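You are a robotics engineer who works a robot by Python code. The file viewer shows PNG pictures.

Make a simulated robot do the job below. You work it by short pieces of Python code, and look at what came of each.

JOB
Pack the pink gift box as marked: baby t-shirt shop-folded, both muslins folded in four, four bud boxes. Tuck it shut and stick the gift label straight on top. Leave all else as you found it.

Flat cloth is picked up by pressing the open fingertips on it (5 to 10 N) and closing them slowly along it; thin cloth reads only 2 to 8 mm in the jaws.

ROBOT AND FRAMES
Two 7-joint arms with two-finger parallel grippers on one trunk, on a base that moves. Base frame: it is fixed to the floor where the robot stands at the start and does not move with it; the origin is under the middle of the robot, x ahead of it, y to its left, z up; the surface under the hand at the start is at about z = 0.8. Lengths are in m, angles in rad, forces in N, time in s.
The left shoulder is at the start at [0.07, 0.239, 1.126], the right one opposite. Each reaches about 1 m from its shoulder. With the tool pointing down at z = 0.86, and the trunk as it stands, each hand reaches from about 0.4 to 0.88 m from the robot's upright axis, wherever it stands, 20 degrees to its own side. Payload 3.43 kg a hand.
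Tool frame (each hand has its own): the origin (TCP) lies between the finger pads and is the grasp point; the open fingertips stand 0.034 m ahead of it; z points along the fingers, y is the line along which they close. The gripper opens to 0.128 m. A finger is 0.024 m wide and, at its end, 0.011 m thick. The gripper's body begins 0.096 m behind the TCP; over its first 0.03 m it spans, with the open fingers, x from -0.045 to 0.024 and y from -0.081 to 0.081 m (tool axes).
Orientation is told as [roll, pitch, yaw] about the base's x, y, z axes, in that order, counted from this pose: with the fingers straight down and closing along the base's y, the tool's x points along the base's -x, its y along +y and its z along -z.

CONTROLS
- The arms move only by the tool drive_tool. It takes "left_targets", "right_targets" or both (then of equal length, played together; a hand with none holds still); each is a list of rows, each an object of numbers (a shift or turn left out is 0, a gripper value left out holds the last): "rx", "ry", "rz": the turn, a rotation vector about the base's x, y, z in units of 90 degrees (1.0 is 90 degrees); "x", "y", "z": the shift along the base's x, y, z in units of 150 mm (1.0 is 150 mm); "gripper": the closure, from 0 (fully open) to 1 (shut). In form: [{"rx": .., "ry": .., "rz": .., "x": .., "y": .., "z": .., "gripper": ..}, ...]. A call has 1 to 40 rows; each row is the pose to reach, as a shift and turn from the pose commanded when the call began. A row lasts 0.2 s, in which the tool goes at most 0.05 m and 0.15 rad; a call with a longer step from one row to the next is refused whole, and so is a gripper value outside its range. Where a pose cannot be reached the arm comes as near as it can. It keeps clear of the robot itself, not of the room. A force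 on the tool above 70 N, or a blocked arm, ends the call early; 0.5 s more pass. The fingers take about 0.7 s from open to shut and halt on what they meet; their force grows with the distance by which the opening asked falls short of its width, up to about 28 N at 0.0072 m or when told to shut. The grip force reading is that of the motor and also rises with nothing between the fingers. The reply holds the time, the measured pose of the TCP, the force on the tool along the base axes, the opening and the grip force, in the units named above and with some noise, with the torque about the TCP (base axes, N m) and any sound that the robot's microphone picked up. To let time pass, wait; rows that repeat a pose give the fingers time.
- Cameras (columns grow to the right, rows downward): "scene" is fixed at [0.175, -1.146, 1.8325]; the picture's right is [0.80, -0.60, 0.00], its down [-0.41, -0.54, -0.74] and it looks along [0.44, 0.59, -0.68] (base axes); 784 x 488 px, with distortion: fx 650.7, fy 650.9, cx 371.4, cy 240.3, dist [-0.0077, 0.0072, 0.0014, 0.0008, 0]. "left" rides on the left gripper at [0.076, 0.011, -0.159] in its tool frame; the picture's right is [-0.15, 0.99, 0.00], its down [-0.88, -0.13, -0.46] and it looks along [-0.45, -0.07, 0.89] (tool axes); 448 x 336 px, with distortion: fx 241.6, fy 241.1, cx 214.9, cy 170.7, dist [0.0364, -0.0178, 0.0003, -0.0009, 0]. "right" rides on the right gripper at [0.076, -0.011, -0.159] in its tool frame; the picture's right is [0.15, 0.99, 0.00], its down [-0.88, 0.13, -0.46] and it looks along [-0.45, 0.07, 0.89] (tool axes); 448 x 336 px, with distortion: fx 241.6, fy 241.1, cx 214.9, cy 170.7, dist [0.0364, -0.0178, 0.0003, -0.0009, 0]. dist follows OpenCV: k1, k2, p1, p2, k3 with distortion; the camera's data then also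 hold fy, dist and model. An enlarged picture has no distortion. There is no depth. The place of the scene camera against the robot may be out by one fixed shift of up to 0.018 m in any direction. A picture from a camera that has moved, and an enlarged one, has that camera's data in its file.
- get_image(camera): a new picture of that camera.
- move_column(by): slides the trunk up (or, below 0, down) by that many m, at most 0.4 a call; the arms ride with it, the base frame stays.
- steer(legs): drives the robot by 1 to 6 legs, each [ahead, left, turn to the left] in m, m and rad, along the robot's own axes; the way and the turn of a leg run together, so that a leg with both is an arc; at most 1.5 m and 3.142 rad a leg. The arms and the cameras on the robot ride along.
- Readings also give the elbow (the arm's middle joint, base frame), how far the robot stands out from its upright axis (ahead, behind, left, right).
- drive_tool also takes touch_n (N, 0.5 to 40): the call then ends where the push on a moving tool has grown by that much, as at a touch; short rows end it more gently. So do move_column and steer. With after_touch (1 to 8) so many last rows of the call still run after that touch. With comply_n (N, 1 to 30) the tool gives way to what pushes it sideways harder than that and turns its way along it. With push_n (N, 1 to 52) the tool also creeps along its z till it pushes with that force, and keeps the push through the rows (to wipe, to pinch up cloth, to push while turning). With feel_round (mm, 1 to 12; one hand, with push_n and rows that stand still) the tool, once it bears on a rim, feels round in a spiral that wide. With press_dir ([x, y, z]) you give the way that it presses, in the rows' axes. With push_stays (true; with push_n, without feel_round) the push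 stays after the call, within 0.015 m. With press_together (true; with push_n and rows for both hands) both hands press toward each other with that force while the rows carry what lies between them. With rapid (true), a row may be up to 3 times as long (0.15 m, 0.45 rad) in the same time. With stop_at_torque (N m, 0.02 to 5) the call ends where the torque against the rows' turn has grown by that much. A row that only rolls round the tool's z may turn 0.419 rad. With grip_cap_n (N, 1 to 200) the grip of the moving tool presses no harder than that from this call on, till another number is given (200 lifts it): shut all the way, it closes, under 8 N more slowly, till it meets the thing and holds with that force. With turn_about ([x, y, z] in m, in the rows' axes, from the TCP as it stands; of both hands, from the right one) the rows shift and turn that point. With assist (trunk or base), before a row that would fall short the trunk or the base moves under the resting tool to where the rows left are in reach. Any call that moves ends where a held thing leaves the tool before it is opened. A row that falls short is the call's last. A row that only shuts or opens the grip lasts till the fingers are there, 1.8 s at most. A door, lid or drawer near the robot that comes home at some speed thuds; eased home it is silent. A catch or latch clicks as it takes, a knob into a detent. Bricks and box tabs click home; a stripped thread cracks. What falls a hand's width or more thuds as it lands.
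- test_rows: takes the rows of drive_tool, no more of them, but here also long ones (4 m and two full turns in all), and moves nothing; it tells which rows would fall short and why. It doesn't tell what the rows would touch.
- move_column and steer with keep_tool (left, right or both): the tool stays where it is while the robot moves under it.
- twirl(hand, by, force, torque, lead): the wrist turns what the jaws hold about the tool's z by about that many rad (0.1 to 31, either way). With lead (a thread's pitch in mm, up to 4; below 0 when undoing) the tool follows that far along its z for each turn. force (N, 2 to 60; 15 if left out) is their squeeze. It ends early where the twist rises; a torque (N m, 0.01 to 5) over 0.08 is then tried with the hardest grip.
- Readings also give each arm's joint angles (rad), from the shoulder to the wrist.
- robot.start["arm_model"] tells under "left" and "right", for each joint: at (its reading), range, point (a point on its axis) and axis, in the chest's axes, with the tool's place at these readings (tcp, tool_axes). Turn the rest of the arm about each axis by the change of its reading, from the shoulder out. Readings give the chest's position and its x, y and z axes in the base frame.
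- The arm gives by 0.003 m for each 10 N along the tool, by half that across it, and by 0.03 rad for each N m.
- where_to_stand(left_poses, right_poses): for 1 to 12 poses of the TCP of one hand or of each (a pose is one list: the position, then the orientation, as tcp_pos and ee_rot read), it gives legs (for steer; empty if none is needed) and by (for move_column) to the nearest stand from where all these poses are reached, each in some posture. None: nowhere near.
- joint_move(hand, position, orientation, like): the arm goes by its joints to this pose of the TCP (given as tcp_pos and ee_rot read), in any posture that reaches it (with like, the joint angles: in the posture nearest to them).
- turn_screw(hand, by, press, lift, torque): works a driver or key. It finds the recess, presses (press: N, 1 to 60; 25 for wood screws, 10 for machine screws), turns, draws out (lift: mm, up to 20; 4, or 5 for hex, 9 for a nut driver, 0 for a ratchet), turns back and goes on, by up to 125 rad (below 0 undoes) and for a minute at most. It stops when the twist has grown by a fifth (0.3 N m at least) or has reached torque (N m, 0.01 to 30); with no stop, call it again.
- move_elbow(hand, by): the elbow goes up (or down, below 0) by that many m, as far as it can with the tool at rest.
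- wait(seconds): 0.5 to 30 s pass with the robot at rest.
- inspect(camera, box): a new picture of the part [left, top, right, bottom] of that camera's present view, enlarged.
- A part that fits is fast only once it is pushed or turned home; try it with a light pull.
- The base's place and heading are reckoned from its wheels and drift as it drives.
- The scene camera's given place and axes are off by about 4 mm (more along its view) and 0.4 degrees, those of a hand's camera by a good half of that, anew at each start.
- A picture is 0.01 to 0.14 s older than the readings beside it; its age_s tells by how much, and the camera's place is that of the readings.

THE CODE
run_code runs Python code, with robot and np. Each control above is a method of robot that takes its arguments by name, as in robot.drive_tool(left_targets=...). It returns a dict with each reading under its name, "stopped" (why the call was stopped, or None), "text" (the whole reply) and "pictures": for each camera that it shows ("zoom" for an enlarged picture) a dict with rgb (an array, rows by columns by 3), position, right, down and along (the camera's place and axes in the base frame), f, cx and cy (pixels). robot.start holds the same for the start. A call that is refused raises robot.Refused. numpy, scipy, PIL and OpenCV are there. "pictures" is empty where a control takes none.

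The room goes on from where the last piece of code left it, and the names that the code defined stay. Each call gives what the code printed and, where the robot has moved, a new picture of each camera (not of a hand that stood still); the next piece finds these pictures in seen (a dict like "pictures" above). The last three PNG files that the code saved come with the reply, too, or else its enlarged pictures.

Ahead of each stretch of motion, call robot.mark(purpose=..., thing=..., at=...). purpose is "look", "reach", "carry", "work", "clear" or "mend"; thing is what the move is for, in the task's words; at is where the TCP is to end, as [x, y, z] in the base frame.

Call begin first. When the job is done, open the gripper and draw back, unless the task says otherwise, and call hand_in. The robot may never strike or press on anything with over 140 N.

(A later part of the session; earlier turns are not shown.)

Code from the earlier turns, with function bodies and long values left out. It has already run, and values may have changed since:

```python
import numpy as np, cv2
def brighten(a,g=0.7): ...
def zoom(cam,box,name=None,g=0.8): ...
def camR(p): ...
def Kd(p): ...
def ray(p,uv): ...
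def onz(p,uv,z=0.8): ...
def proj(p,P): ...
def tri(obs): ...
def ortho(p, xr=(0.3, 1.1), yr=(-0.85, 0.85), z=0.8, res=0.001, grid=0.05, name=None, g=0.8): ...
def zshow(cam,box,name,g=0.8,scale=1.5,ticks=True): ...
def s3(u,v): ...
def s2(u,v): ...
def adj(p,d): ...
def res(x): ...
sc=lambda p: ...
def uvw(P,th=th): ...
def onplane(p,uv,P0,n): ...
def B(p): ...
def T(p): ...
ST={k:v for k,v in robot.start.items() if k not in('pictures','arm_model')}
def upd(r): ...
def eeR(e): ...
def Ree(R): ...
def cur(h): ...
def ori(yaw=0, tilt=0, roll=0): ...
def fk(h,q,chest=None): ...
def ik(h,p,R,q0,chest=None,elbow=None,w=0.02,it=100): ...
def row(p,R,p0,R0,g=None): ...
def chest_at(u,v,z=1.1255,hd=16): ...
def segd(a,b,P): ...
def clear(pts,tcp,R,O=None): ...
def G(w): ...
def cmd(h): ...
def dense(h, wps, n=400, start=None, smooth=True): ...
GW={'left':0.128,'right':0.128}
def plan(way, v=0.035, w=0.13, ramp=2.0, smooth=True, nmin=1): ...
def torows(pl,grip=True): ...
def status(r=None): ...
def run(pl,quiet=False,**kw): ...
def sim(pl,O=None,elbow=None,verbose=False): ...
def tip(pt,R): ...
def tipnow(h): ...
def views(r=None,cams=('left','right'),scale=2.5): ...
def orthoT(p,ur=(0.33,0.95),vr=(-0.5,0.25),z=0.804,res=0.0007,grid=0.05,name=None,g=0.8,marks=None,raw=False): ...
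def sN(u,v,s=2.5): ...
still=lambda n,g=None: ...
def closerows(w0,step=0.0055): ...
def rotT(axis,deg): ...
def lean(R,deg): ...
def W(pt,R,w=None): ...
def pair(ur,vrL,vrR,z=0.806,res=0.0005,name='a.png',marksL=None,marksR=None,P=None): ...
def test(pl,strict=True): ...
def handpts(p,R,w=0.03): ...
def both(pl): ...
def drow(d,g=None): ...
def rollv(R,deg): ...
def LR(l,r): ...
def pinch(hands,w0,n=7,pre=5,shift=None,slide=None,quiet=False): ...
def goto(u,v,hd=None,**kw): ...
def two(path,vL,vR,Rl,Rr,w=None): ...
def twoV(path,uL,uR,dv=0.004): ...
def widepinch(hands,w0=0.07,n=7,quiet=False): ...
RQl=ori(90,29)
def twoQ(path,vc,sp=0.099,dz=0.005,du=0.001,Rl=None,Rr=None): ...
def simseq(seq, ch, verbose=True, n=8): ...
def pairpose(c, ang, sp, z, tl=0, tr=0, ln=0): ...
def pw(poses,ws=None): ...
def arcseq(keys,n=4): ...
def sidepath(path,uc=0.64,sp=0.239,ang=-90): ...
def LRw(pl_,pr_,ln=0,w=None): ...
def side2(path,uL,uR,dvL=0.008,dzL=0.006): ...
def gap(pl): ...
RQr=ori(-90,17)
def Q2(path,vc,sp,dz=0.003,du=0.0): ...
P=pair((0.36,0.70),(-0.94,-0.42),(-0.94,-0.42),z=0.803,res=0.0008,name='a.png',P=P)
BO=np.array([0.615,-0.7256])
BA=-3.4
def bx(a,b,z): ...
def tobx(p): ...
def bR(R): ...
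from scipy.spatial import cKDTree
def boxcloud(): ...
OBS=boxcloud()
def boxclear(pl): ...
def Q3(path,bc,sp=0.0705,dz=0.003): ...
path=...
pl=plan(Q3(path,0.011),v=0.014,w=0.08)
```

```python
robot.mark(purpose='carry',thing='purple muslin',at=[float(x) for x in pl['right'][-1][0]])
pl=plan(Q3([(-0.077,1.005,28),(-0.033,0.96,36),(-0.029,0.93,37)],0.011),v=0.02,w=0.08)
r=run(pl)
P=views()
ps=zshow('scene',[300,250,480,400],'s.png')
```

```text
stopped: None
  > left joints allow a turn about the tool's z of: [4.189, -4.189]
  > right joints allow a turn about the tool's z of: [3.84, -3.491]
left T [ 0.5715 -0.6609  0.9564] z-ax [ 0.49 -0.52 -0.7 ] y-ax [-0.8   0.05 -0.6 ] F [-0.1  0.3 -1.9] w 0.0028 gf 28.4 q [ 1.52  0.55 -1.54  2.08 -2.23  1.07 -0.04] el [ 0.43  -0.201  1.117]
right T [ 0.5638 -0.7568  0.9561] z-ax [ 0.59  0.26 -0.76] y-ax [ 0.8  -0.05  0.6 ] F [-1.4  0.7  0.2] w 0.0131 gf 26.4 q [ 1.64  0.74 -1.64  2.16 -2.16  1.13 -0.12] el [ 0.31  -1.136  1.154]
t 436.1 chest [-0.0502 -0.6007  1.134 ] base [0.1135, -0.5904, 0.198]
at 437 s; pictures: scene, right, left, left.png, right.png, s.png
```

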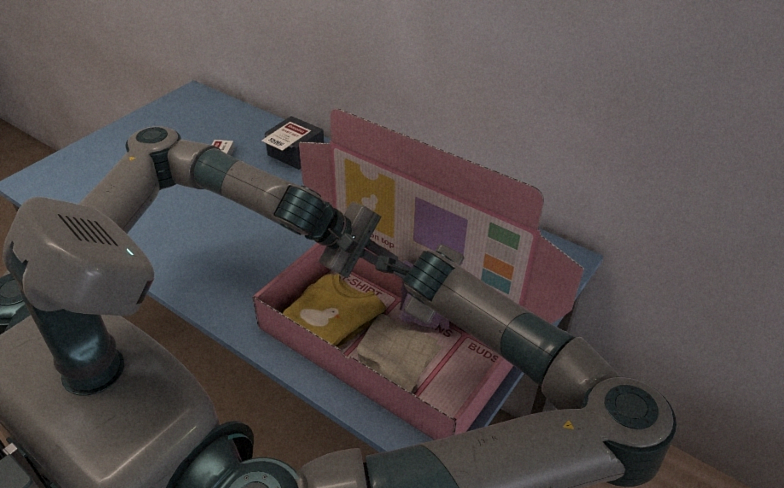

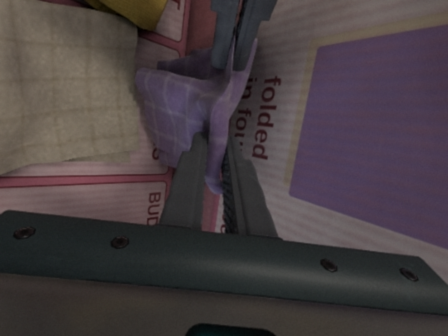

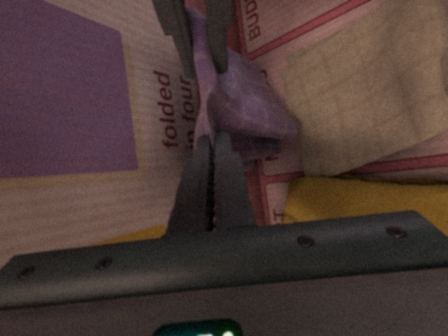

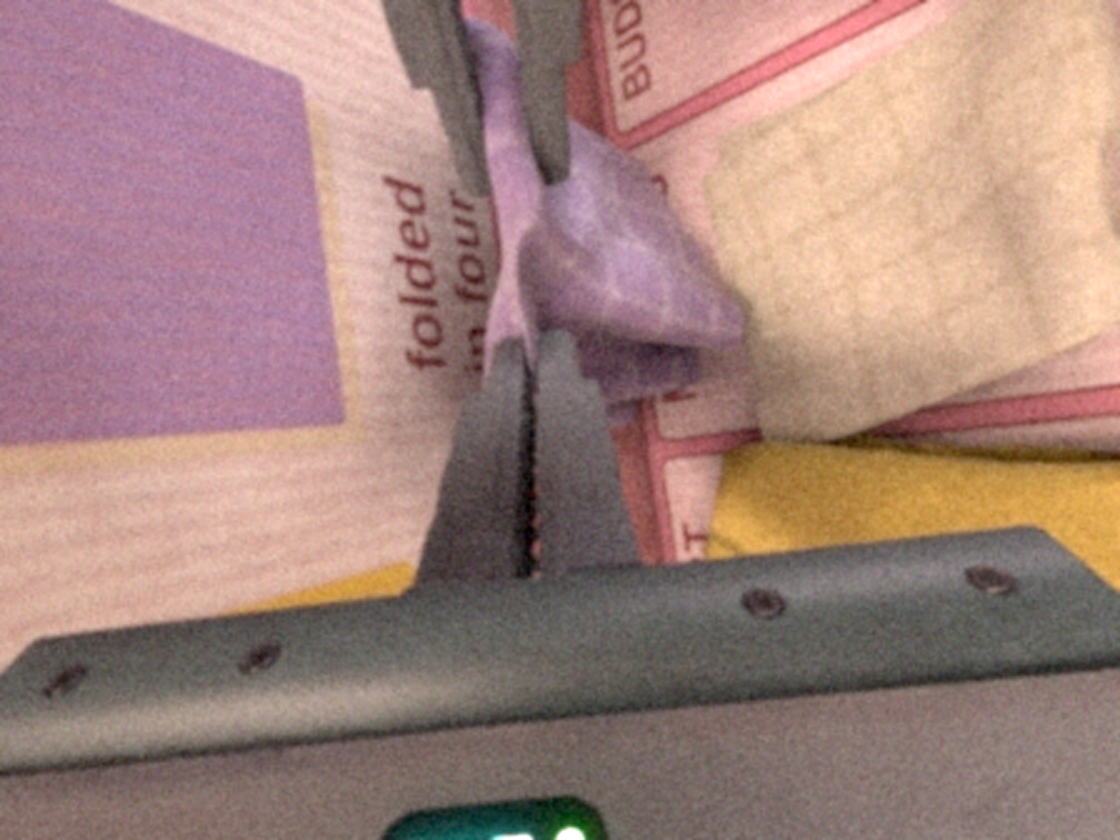

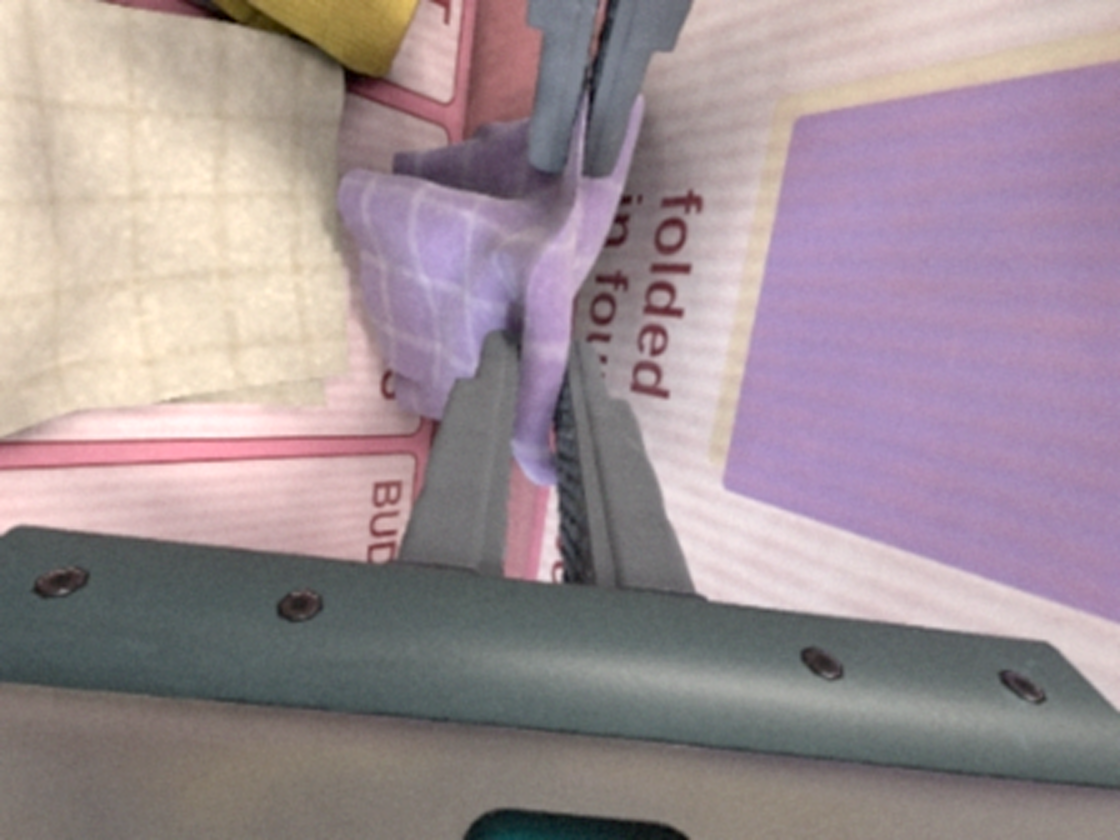

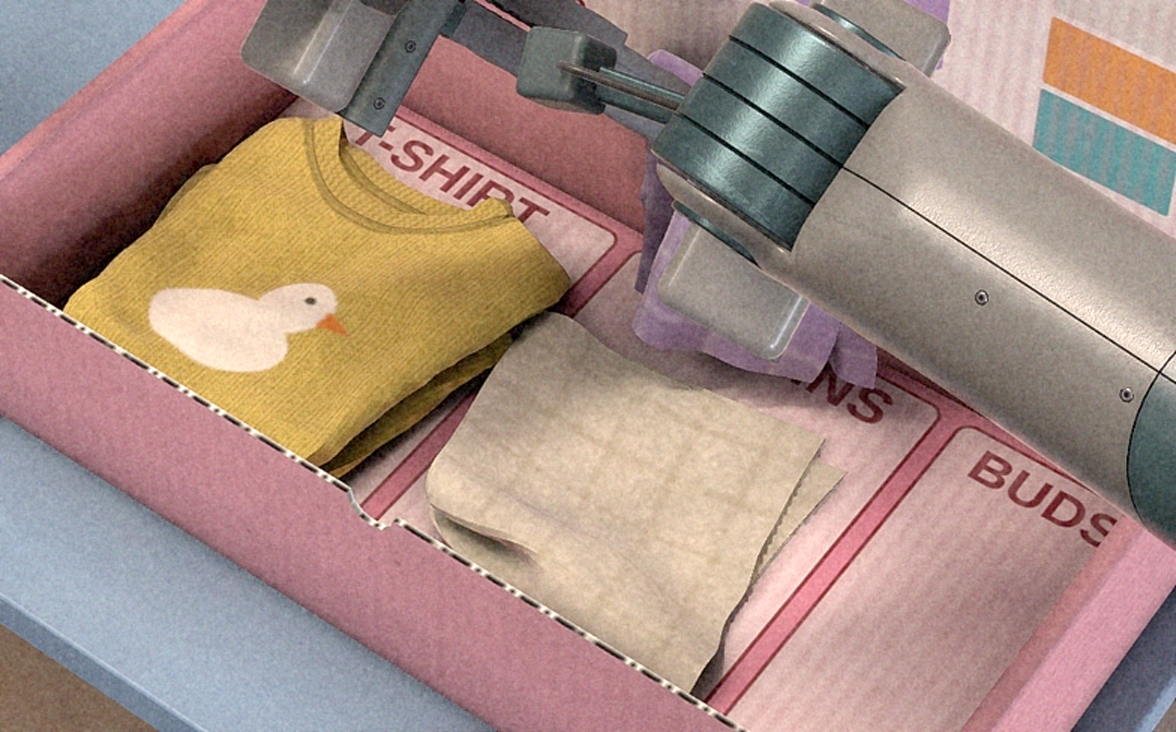

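```python
way={'left':[],'right':[]}
for p,bc in [((-0.036,0.915,36),-0.003),((-0.066,0.894,30),0.001),((-0.10,0.868,21),0.006),((-0.128,0.844,12),0.010),((-0.149,0.83,6),0.011)]:
    w_=Q3([p],bc)
    for h in way: way[h]+=w_[h]
pl=plan(way,v=0.012,w=0.08)
test(pl);boxclear(pl)
robot.mark(purpose='carry',thing='purple muslin',at=[float(x) for x in pl['right'][-1][0]])
r=run(pl)
P=views()
ps=zshow('scene',[300,270,480,420],'s.png')
```

```text
15 rows; every row is in reach
left min clearance 0.019 at row 14 0.019
right min clearance 0.031 at row 0 0.036
stopped: None
  > left joints allow a turn about the tool's z of: [2.967, -3.142]
  > right joints allow a turn about the tool's z of: [3.142, -2.793]
left T [ 0.4669 -0.6545  0.8626] z-ax [ 0.06 -0.48 -0.87] y-ax [-0.99  0.06 -0.11] F [ 0.7 -0.5 -0.9] w 0.0028 gf 28.0 q [ 1.42  0.55 -1.56  2.08 -1.82  1.07 -0.03] el [ 0.426 -0.202  1.075]
right T [ 0.4603 -0.7509  0.8626] z-ax [ 0.12  0.29 -0.95] y-ax [ 0.99 -0.06  0.11] F [ 1.3  0.3 -0.3] w 0.0131 gf 26.5 q [ 1.56  0.74 -1.69  2.13 -1.7   1.15 -0.19] el [ 0.313 -1.134  1.127]
t 440.2 chest [-0.0503 -0.6009  1.1334] base [0.1135, -0.5904, 0.198]
at 440 s; pictures: scene, right, left, left.png, right.png, s.png
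```

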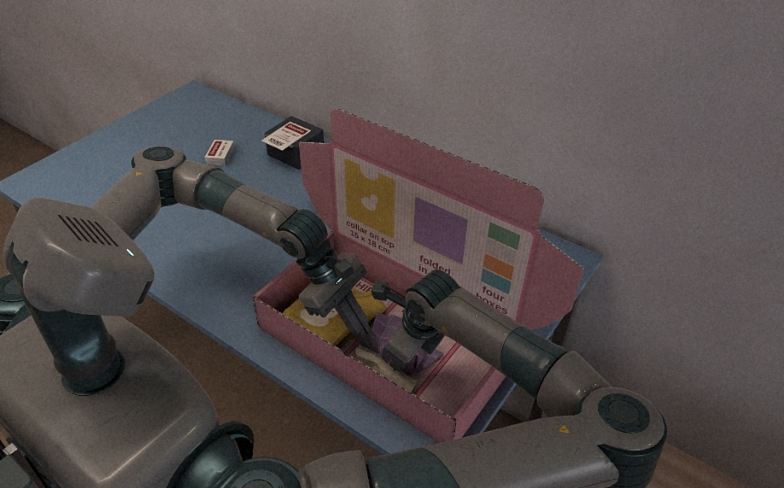

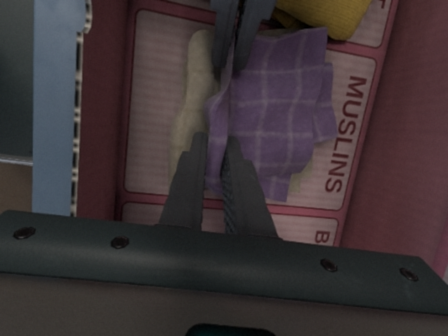

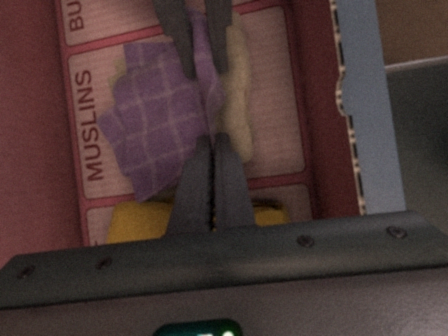

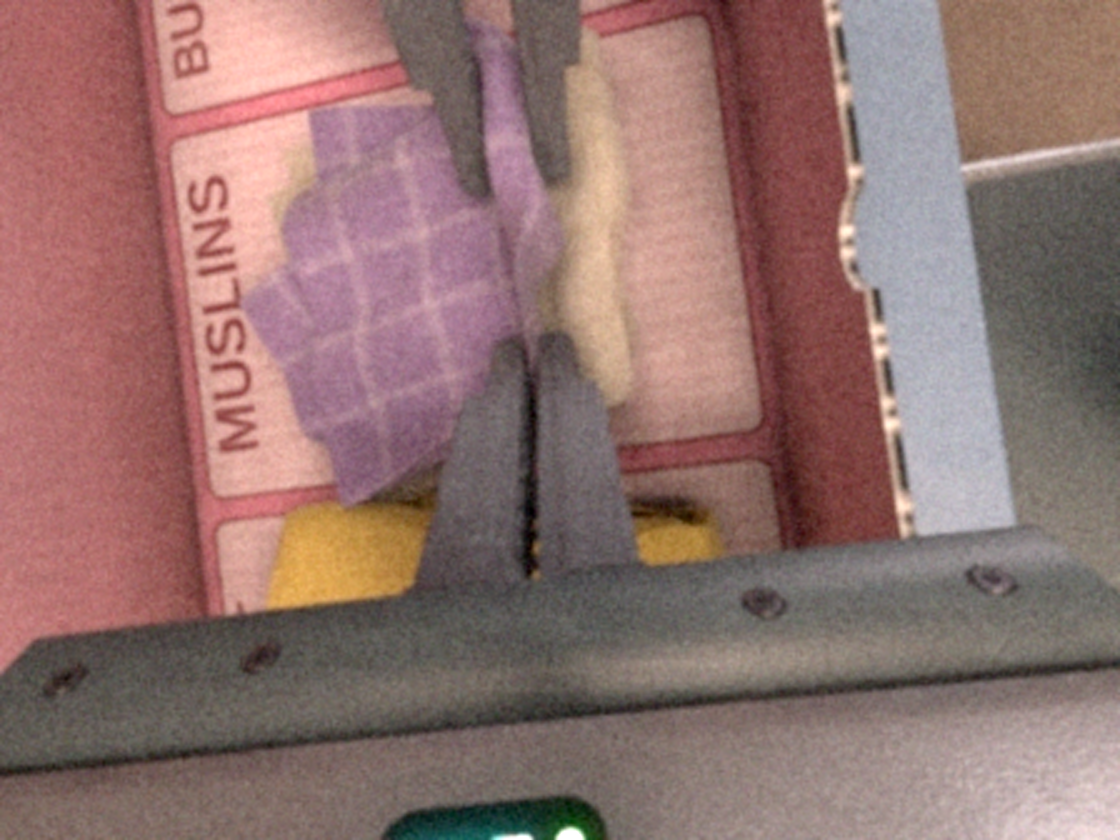

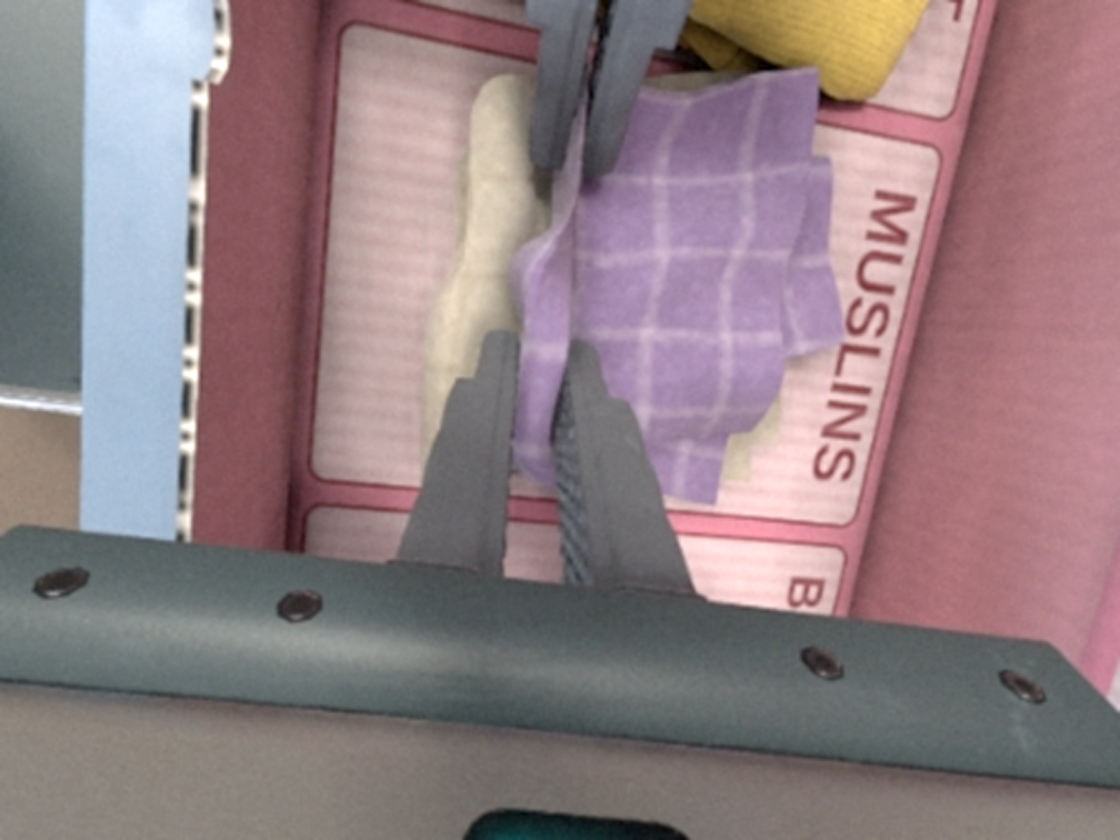

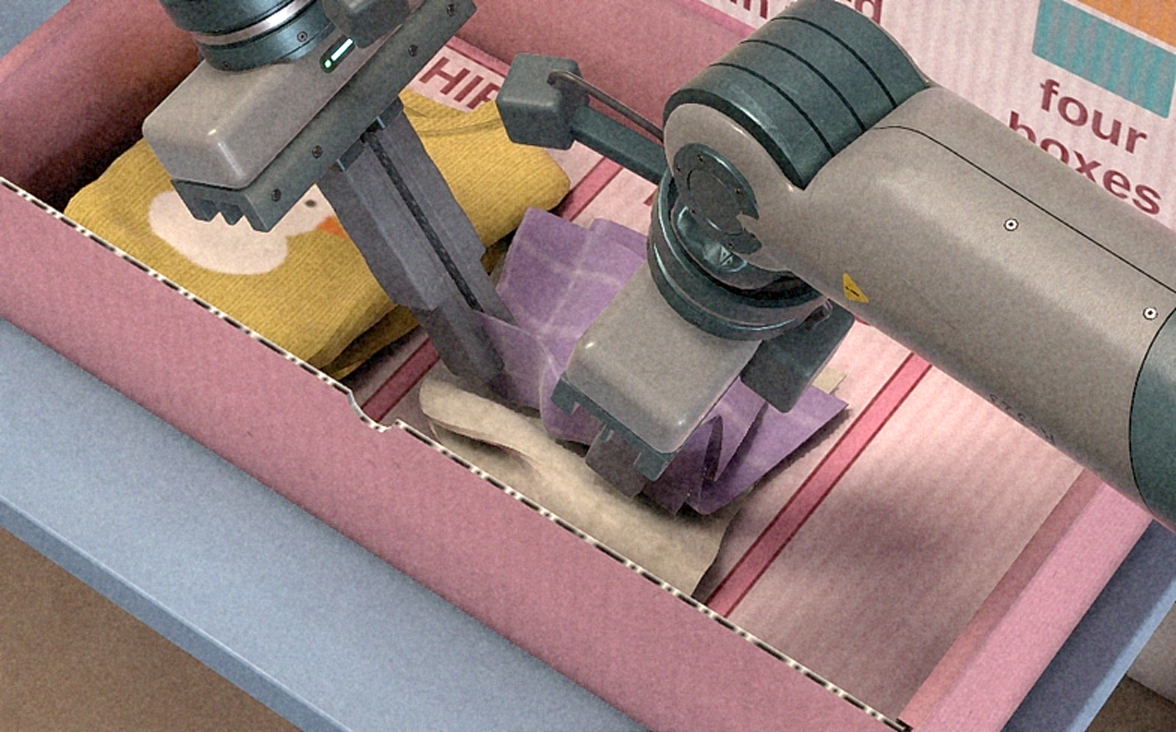

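```python
P=pair((0.39,0.63),(-0.83,-0.61),(-0.83,-0.61),z=0.82,res=0.0004,name='a.png',P=P,marksL=[tipnow('left'),tipnow('right')],marksR=[tipnow('left'),tipnow('right')])
pl_=zshow('left',[80,10,240,130],'l.png',scale=2.2)
pr_=zshow('right',[210,80,370,200],'r.png',scale=2.2)
```

```text
at 440 s; pictures: a.png, l.png, r.png
```

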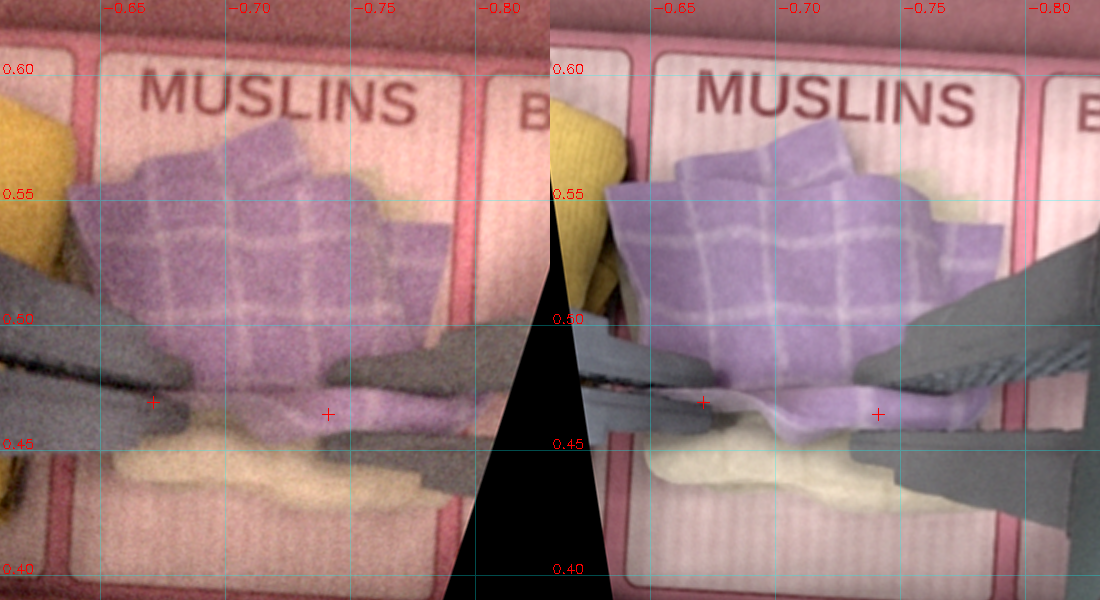

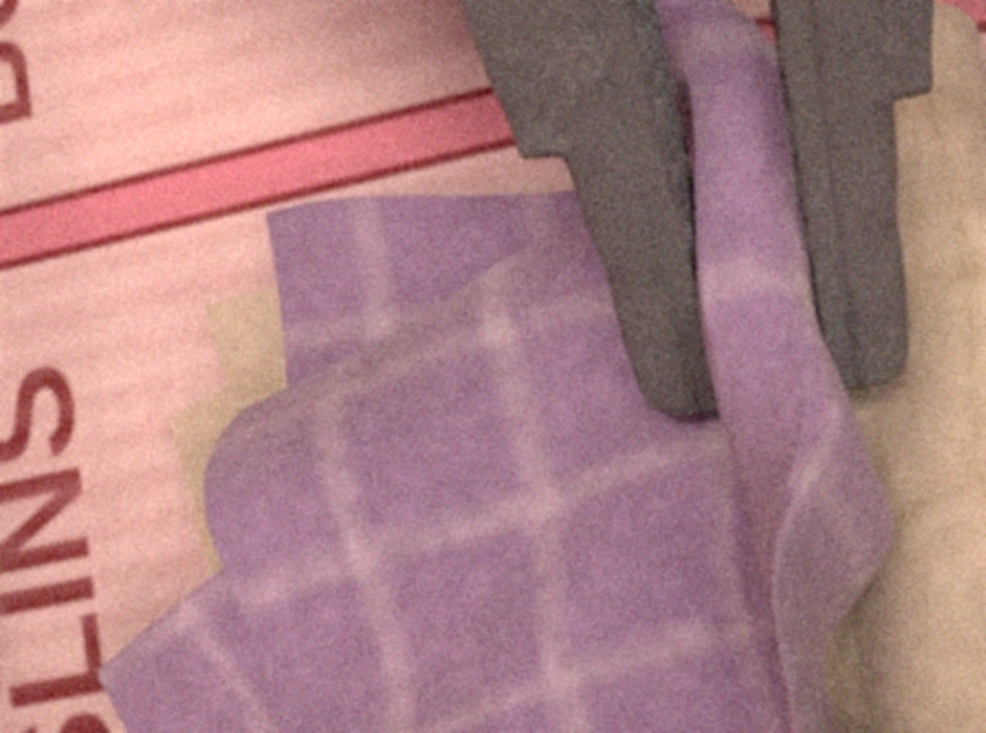

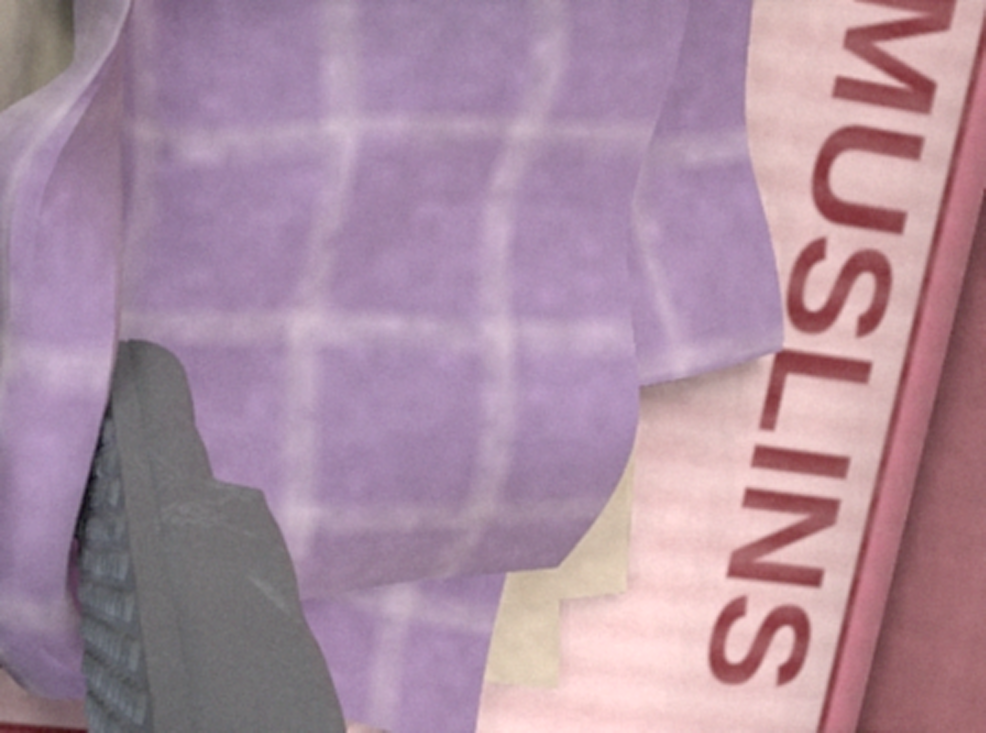

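```python
robot.mark(purpose='mend',thing='purple muslin',at=[float(x) for x in B(bx(-0.149,-0.05,0.864))])
GW['right']=0.013
RQr=ori(-90,8)
R0_=bR(lean(ori(-90,17),6));R1_=bR(lean(RQr,6))
pl=plan({'right':[W(bx(-0.149,-0.025,0.831),R0_,0.036),W(bx(-0.149,-0.047,0.829),R1_,0.036)]},v=0.008,nmin=6)
test(pl);boxclear(pl);print(gap(pl))
r=run(pl)
P=views()
ps=zshow('scene',[340,290,460,410],'s.png',scale=1.8)
```

```text
6 rows; every row is in reach
right min clearance 0.036 at row 0 0.039
0.021620513913074825
stopped: None
  > right joints allow a turn about the tool's z of: [3.142, -2.793]
left T [ 0.4664 -0.6543  0.8627] z-ax [ 0.06 -0.48 -0.87] y-ax [-0.99  0.06 -0.11] F [ 1.3 -0.2 -0.6] w 0.0028 gf 27.6 q [ 1.42  0.55 -1.56  2.08 -1.81  1.07 -0.03] el [ 0.427 -0.202  1.075]
right T [ 0.4594 -0.7682  0.8626] z-ax [ 0.11  0.14 -0.98] y-ax [ 0.99 -0.06  0.1 ] F [ 0.   0.7 -0.3] w 0.0361 gf 0.1 q [ 1.63  0.68 -1.75  2.12 -1.69  1.27 -0.14] el [ 0.326 -1.118  1.147]
t 441.8 chest [-0.0502 -0.6007  1.1314] base [0.1135, -0.5904, 0.198]
at 442 s; pictures: scene, right, left.png, right.png, s.png
```

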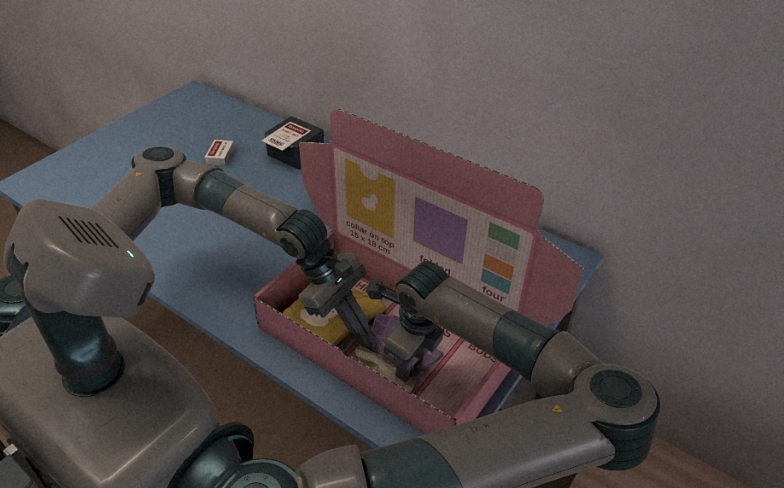

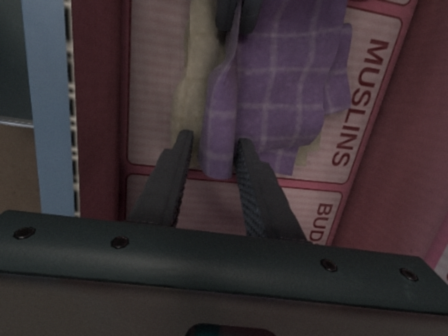

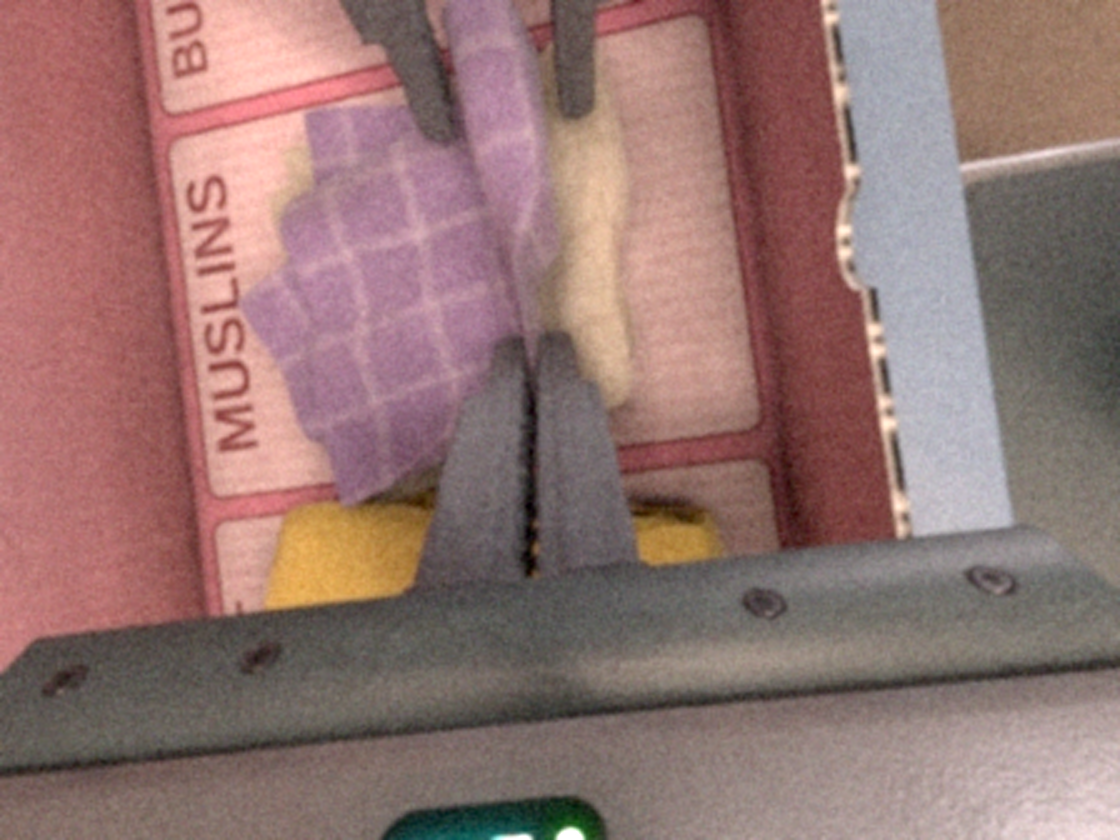

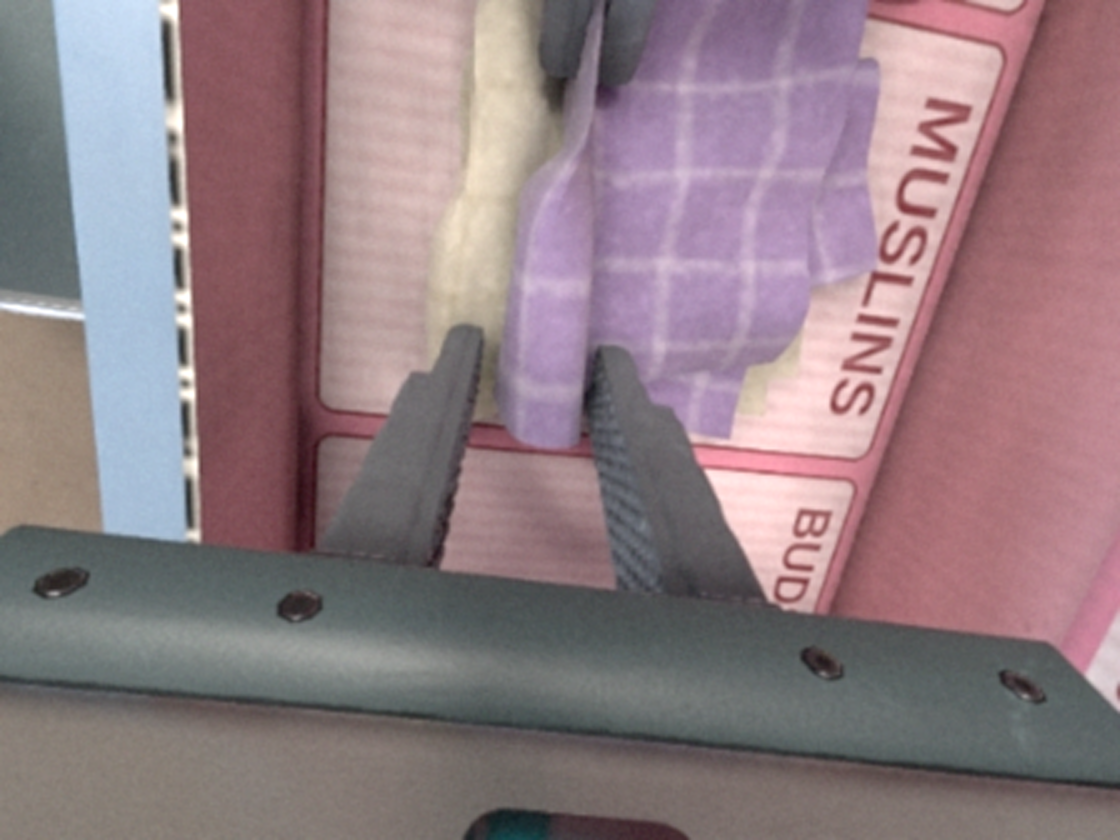

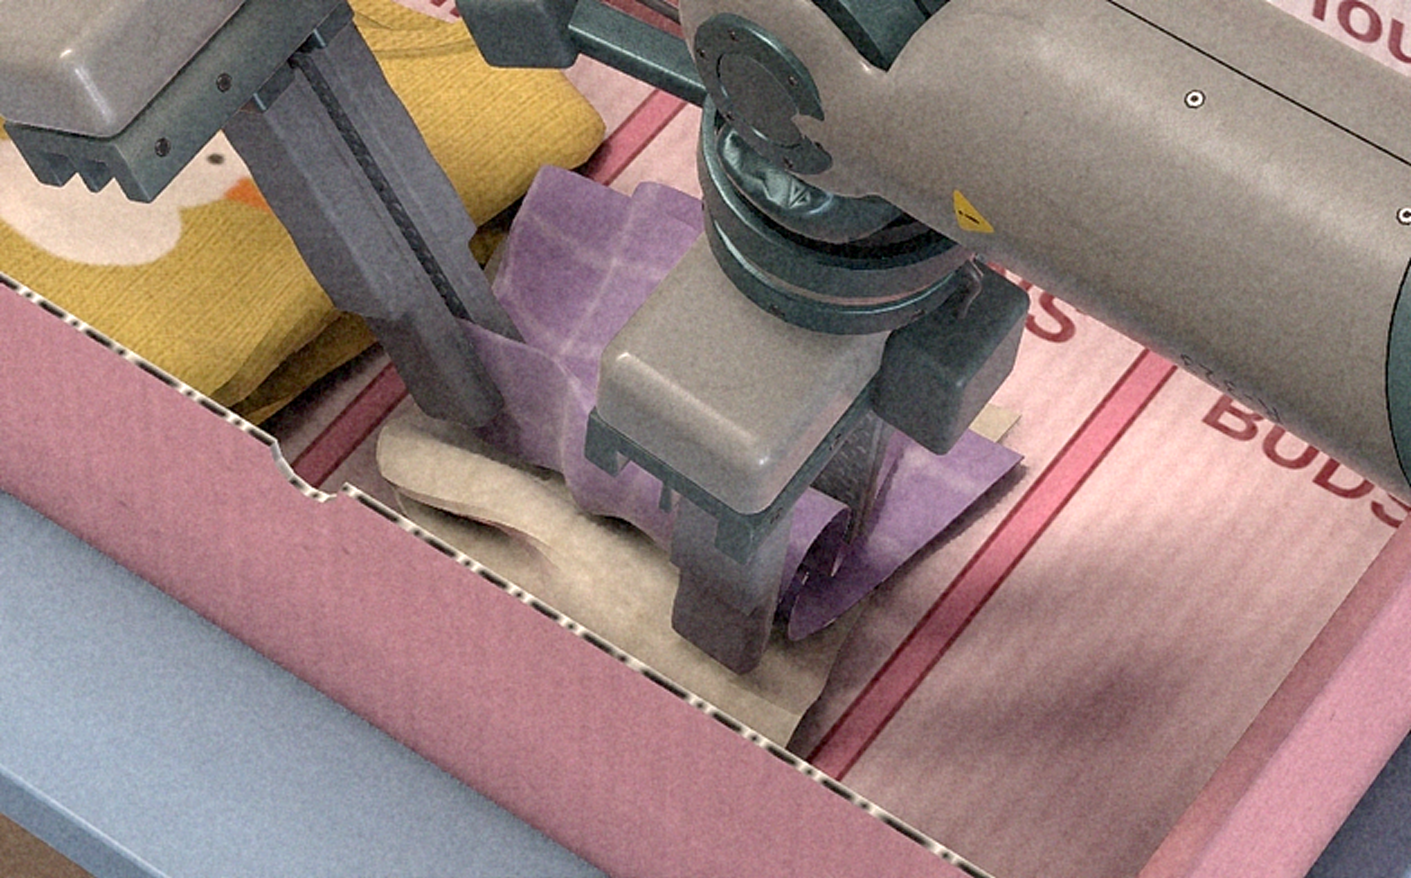

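```python
r=upd(robot.drive_tool(right_targets=[{'gripper':G(w),'x':0.0} for w in (0.02,0.008,0,0)]));GW['right']=0;print(ST['right_grip_width'],ST['right_grip_force'])
def Q4(path,bL=0.046,bR_=-0.048,dz=0.004):
    return {'left':[W(bx(p[0],bL,p[1]+dz),bR(lean(RQl,p[2])),p[3] if len(p)>3 else None) for p in path],
            'right':[W(bx(p[0],bR_,p[1]),bR(lean(RQr,p[2])),p[3] if len(p)>3 else None) for p in path]}
pl=plan(Q4([(-0.135,0.86,6),(-0.112,0.91,6),(-0.115,0.975,6)]),v=0.016)
test(pl);boxclear(pl)
robot.mark(purpose='mend',thing='purple muslin',at=[float(x) for x in pl['right'][-1][0]])
r=run(pl)
P=views()
ps=zshow('scene',[330,250,470,400],'s.png',scale=1.8)
```

```text
0.003 28.2
12 rows; every row is in reach
left min clearance 0.023 at row 0 0.055
right min clearance 0.049 at row 0 0.058
stopped: None
  > left joints allow a turn about the tool's z of: [2.793, -3.142]
  > right joints allow a turn about the tool's z of: [3.316, -2.618]
left T [ 0.5008 -0.6569  1.0081] z-ax [ 0.06 -0.48 -0.87] y-ax [-0.99  0.06 -0.11] F [ 0.9  0.  -1.4] w 0.0028 gf 27.4 q [ 1.64  0.53 -1.43  1.96 -1.5   1.2  -0.13] el [ 0.433 -0.21   1.166]
right T [ 0.4931 -0.7709  1.0085] z-ax [ 0.11  0.13 -0.99] y-ax [ 0.99 -0.06  0.1 ] F [0.9 1.1 0.2] w 0.003 gf 27.3 q [ 1.83  0.66 -1.61  1.98 -1.4   1.44 -0.28] el [ 0.322 -1.109  1.227]
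t 450.6 chest [-0.0502 -0.6008  1.1344] base [0.1135, -0.5904, 0.198]
at 451 s; pictures: scene, right, left, left.png, right.png, s.png
```

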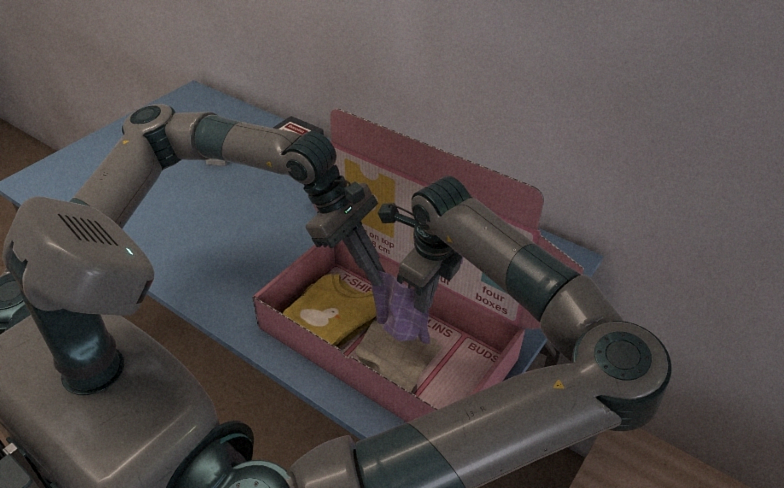

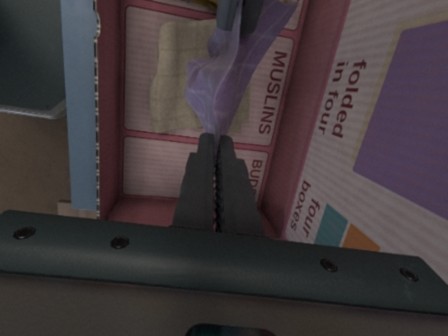

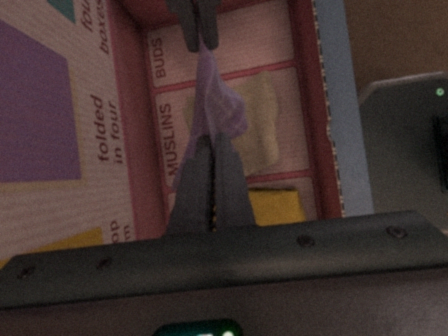

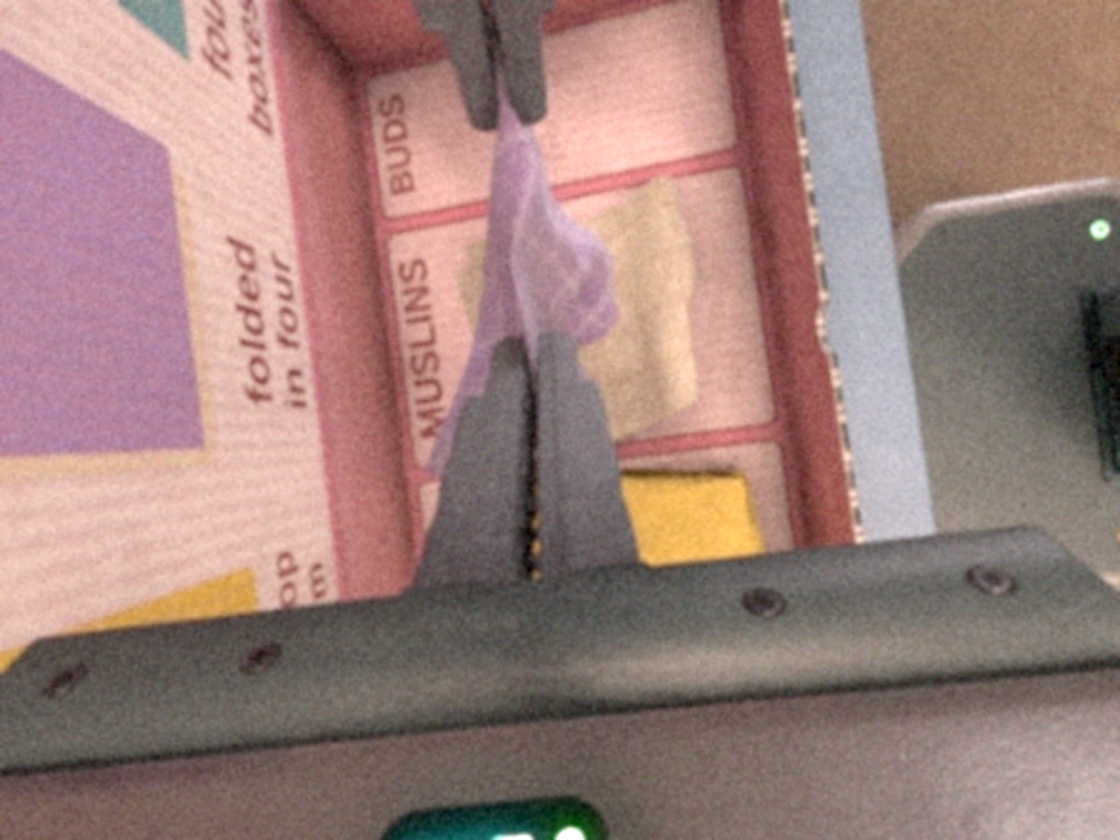

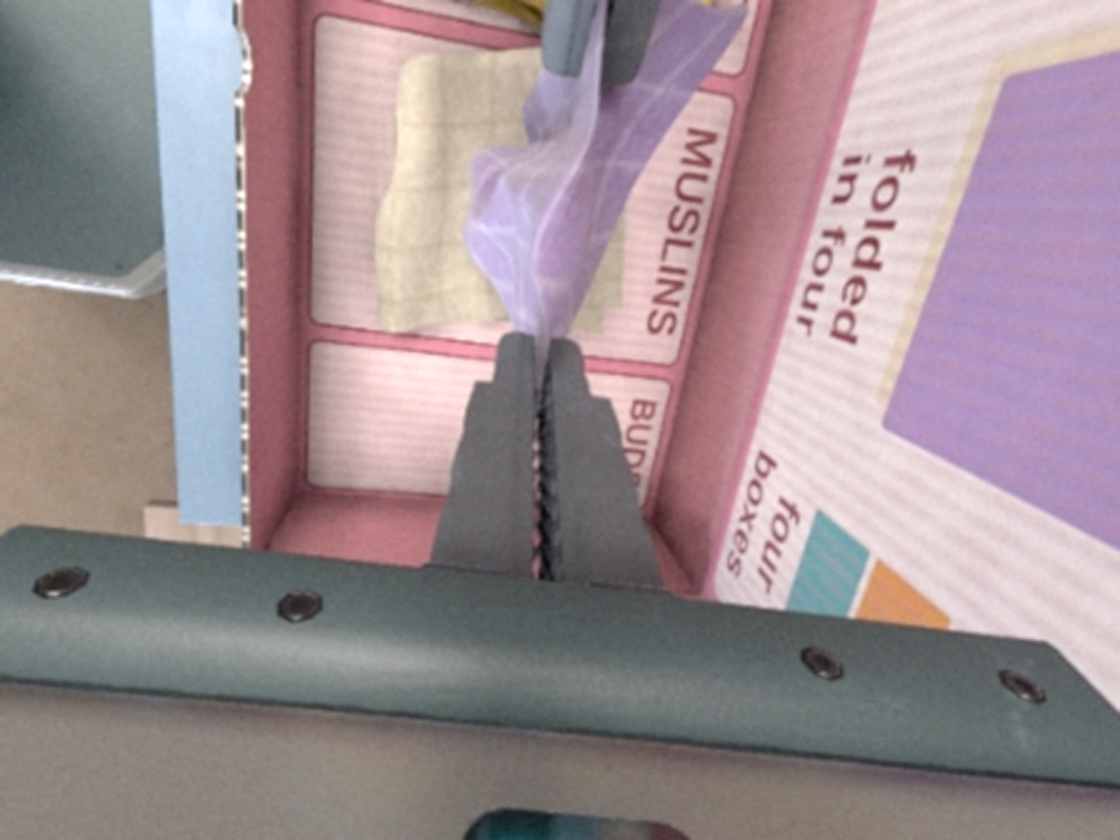

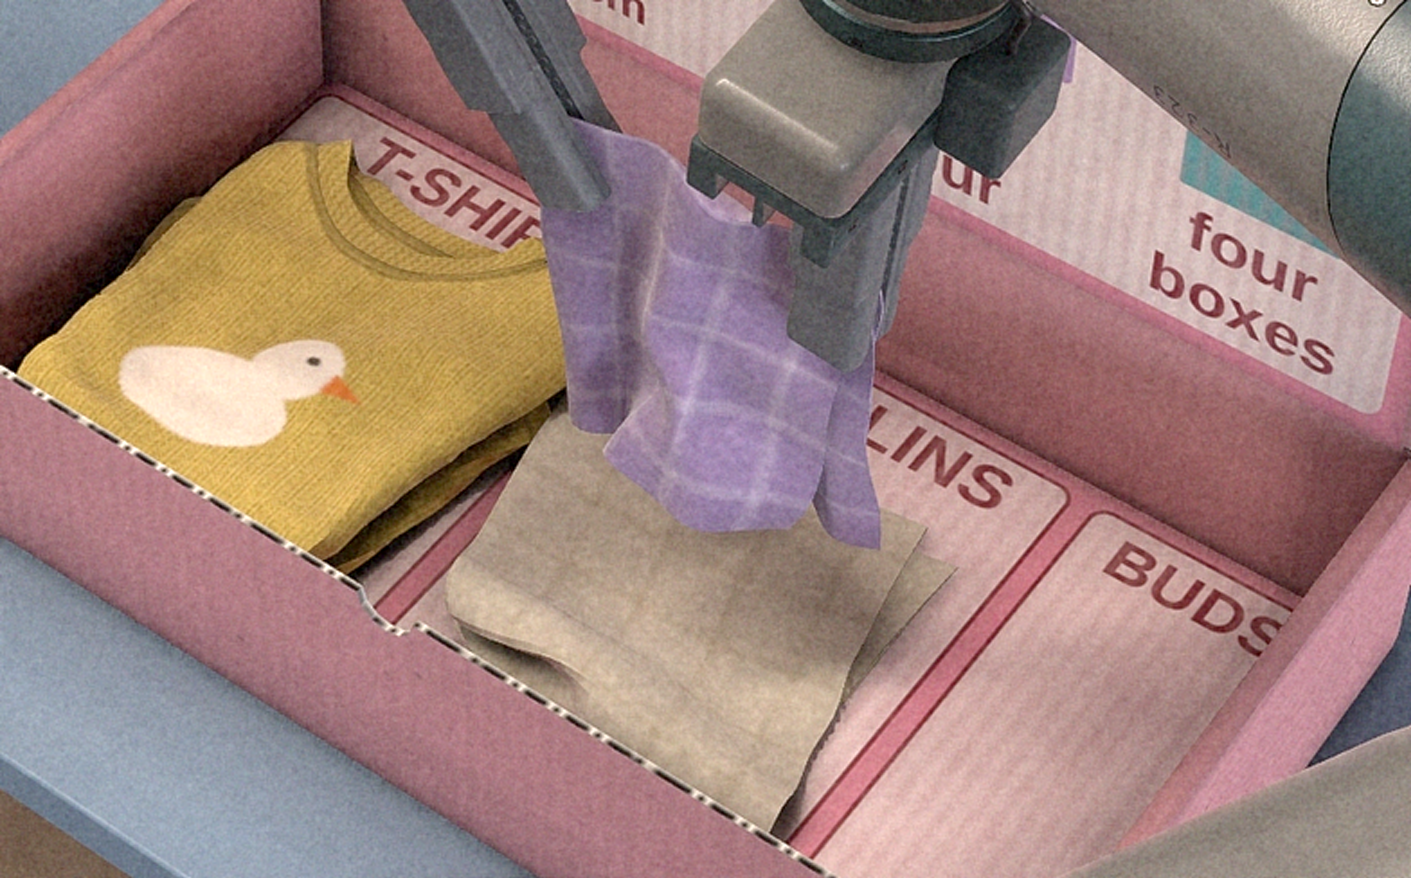

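```python
pl=plan(Q4([(-0.19,1.06,3),(-0.205,1.12,0)]),v=0.03)
test(pl);boxclear(pl)
robot.mark(purpose='mend',thing='purple muslin',at=[float(x) for x in B(bx(-0.14,0.8,1.15))])
r=run(pl,quiet=True)
t_=bx(-0.63,0.79,0)
r=goto(t_[0],t_[1],12.6)
P=views()
ps=zshow('scene',[30,60,270,260],'s.png',scale=1.5)
```

```text
8 rows; every row is in reach
left min clearance 0.061 at row 0 0.135
right min clearance 0.064 at row 0 0.139
stopped: None
left T [0.4989 0.018  1.1532] z-ax [-0.03 -0.48 -0.87] y-ax [-1.    0.05  0.  ] F [ 0.6 -0.9 -0.6] w 0.0028 gf 28.2 q [ 1.86  0.51 -1.27  2.   -1.16  1.35  0.04] el [0.501 0.453 1.255]
right T [ 0.4925 -0.0965  1.1539] z-ax [ 0.01  0.14 -0.99] y-ax [ 1.   -0.06 -0.  ] F [ 1.1  0.6 -0.2] w 0.003 gf 27.8 q [ 2.06  0.66 -1.47  1.98 -1.02  1.64 -0.2 ] el [ 0.376 -0.438  1.306]
t 457.9 chest [0.0345 0.0675 1.1338] base [0.0126, 0.0737, 0.204]
at 458 s; pictures: scene, right, left, left.png, right.png, s.png
```

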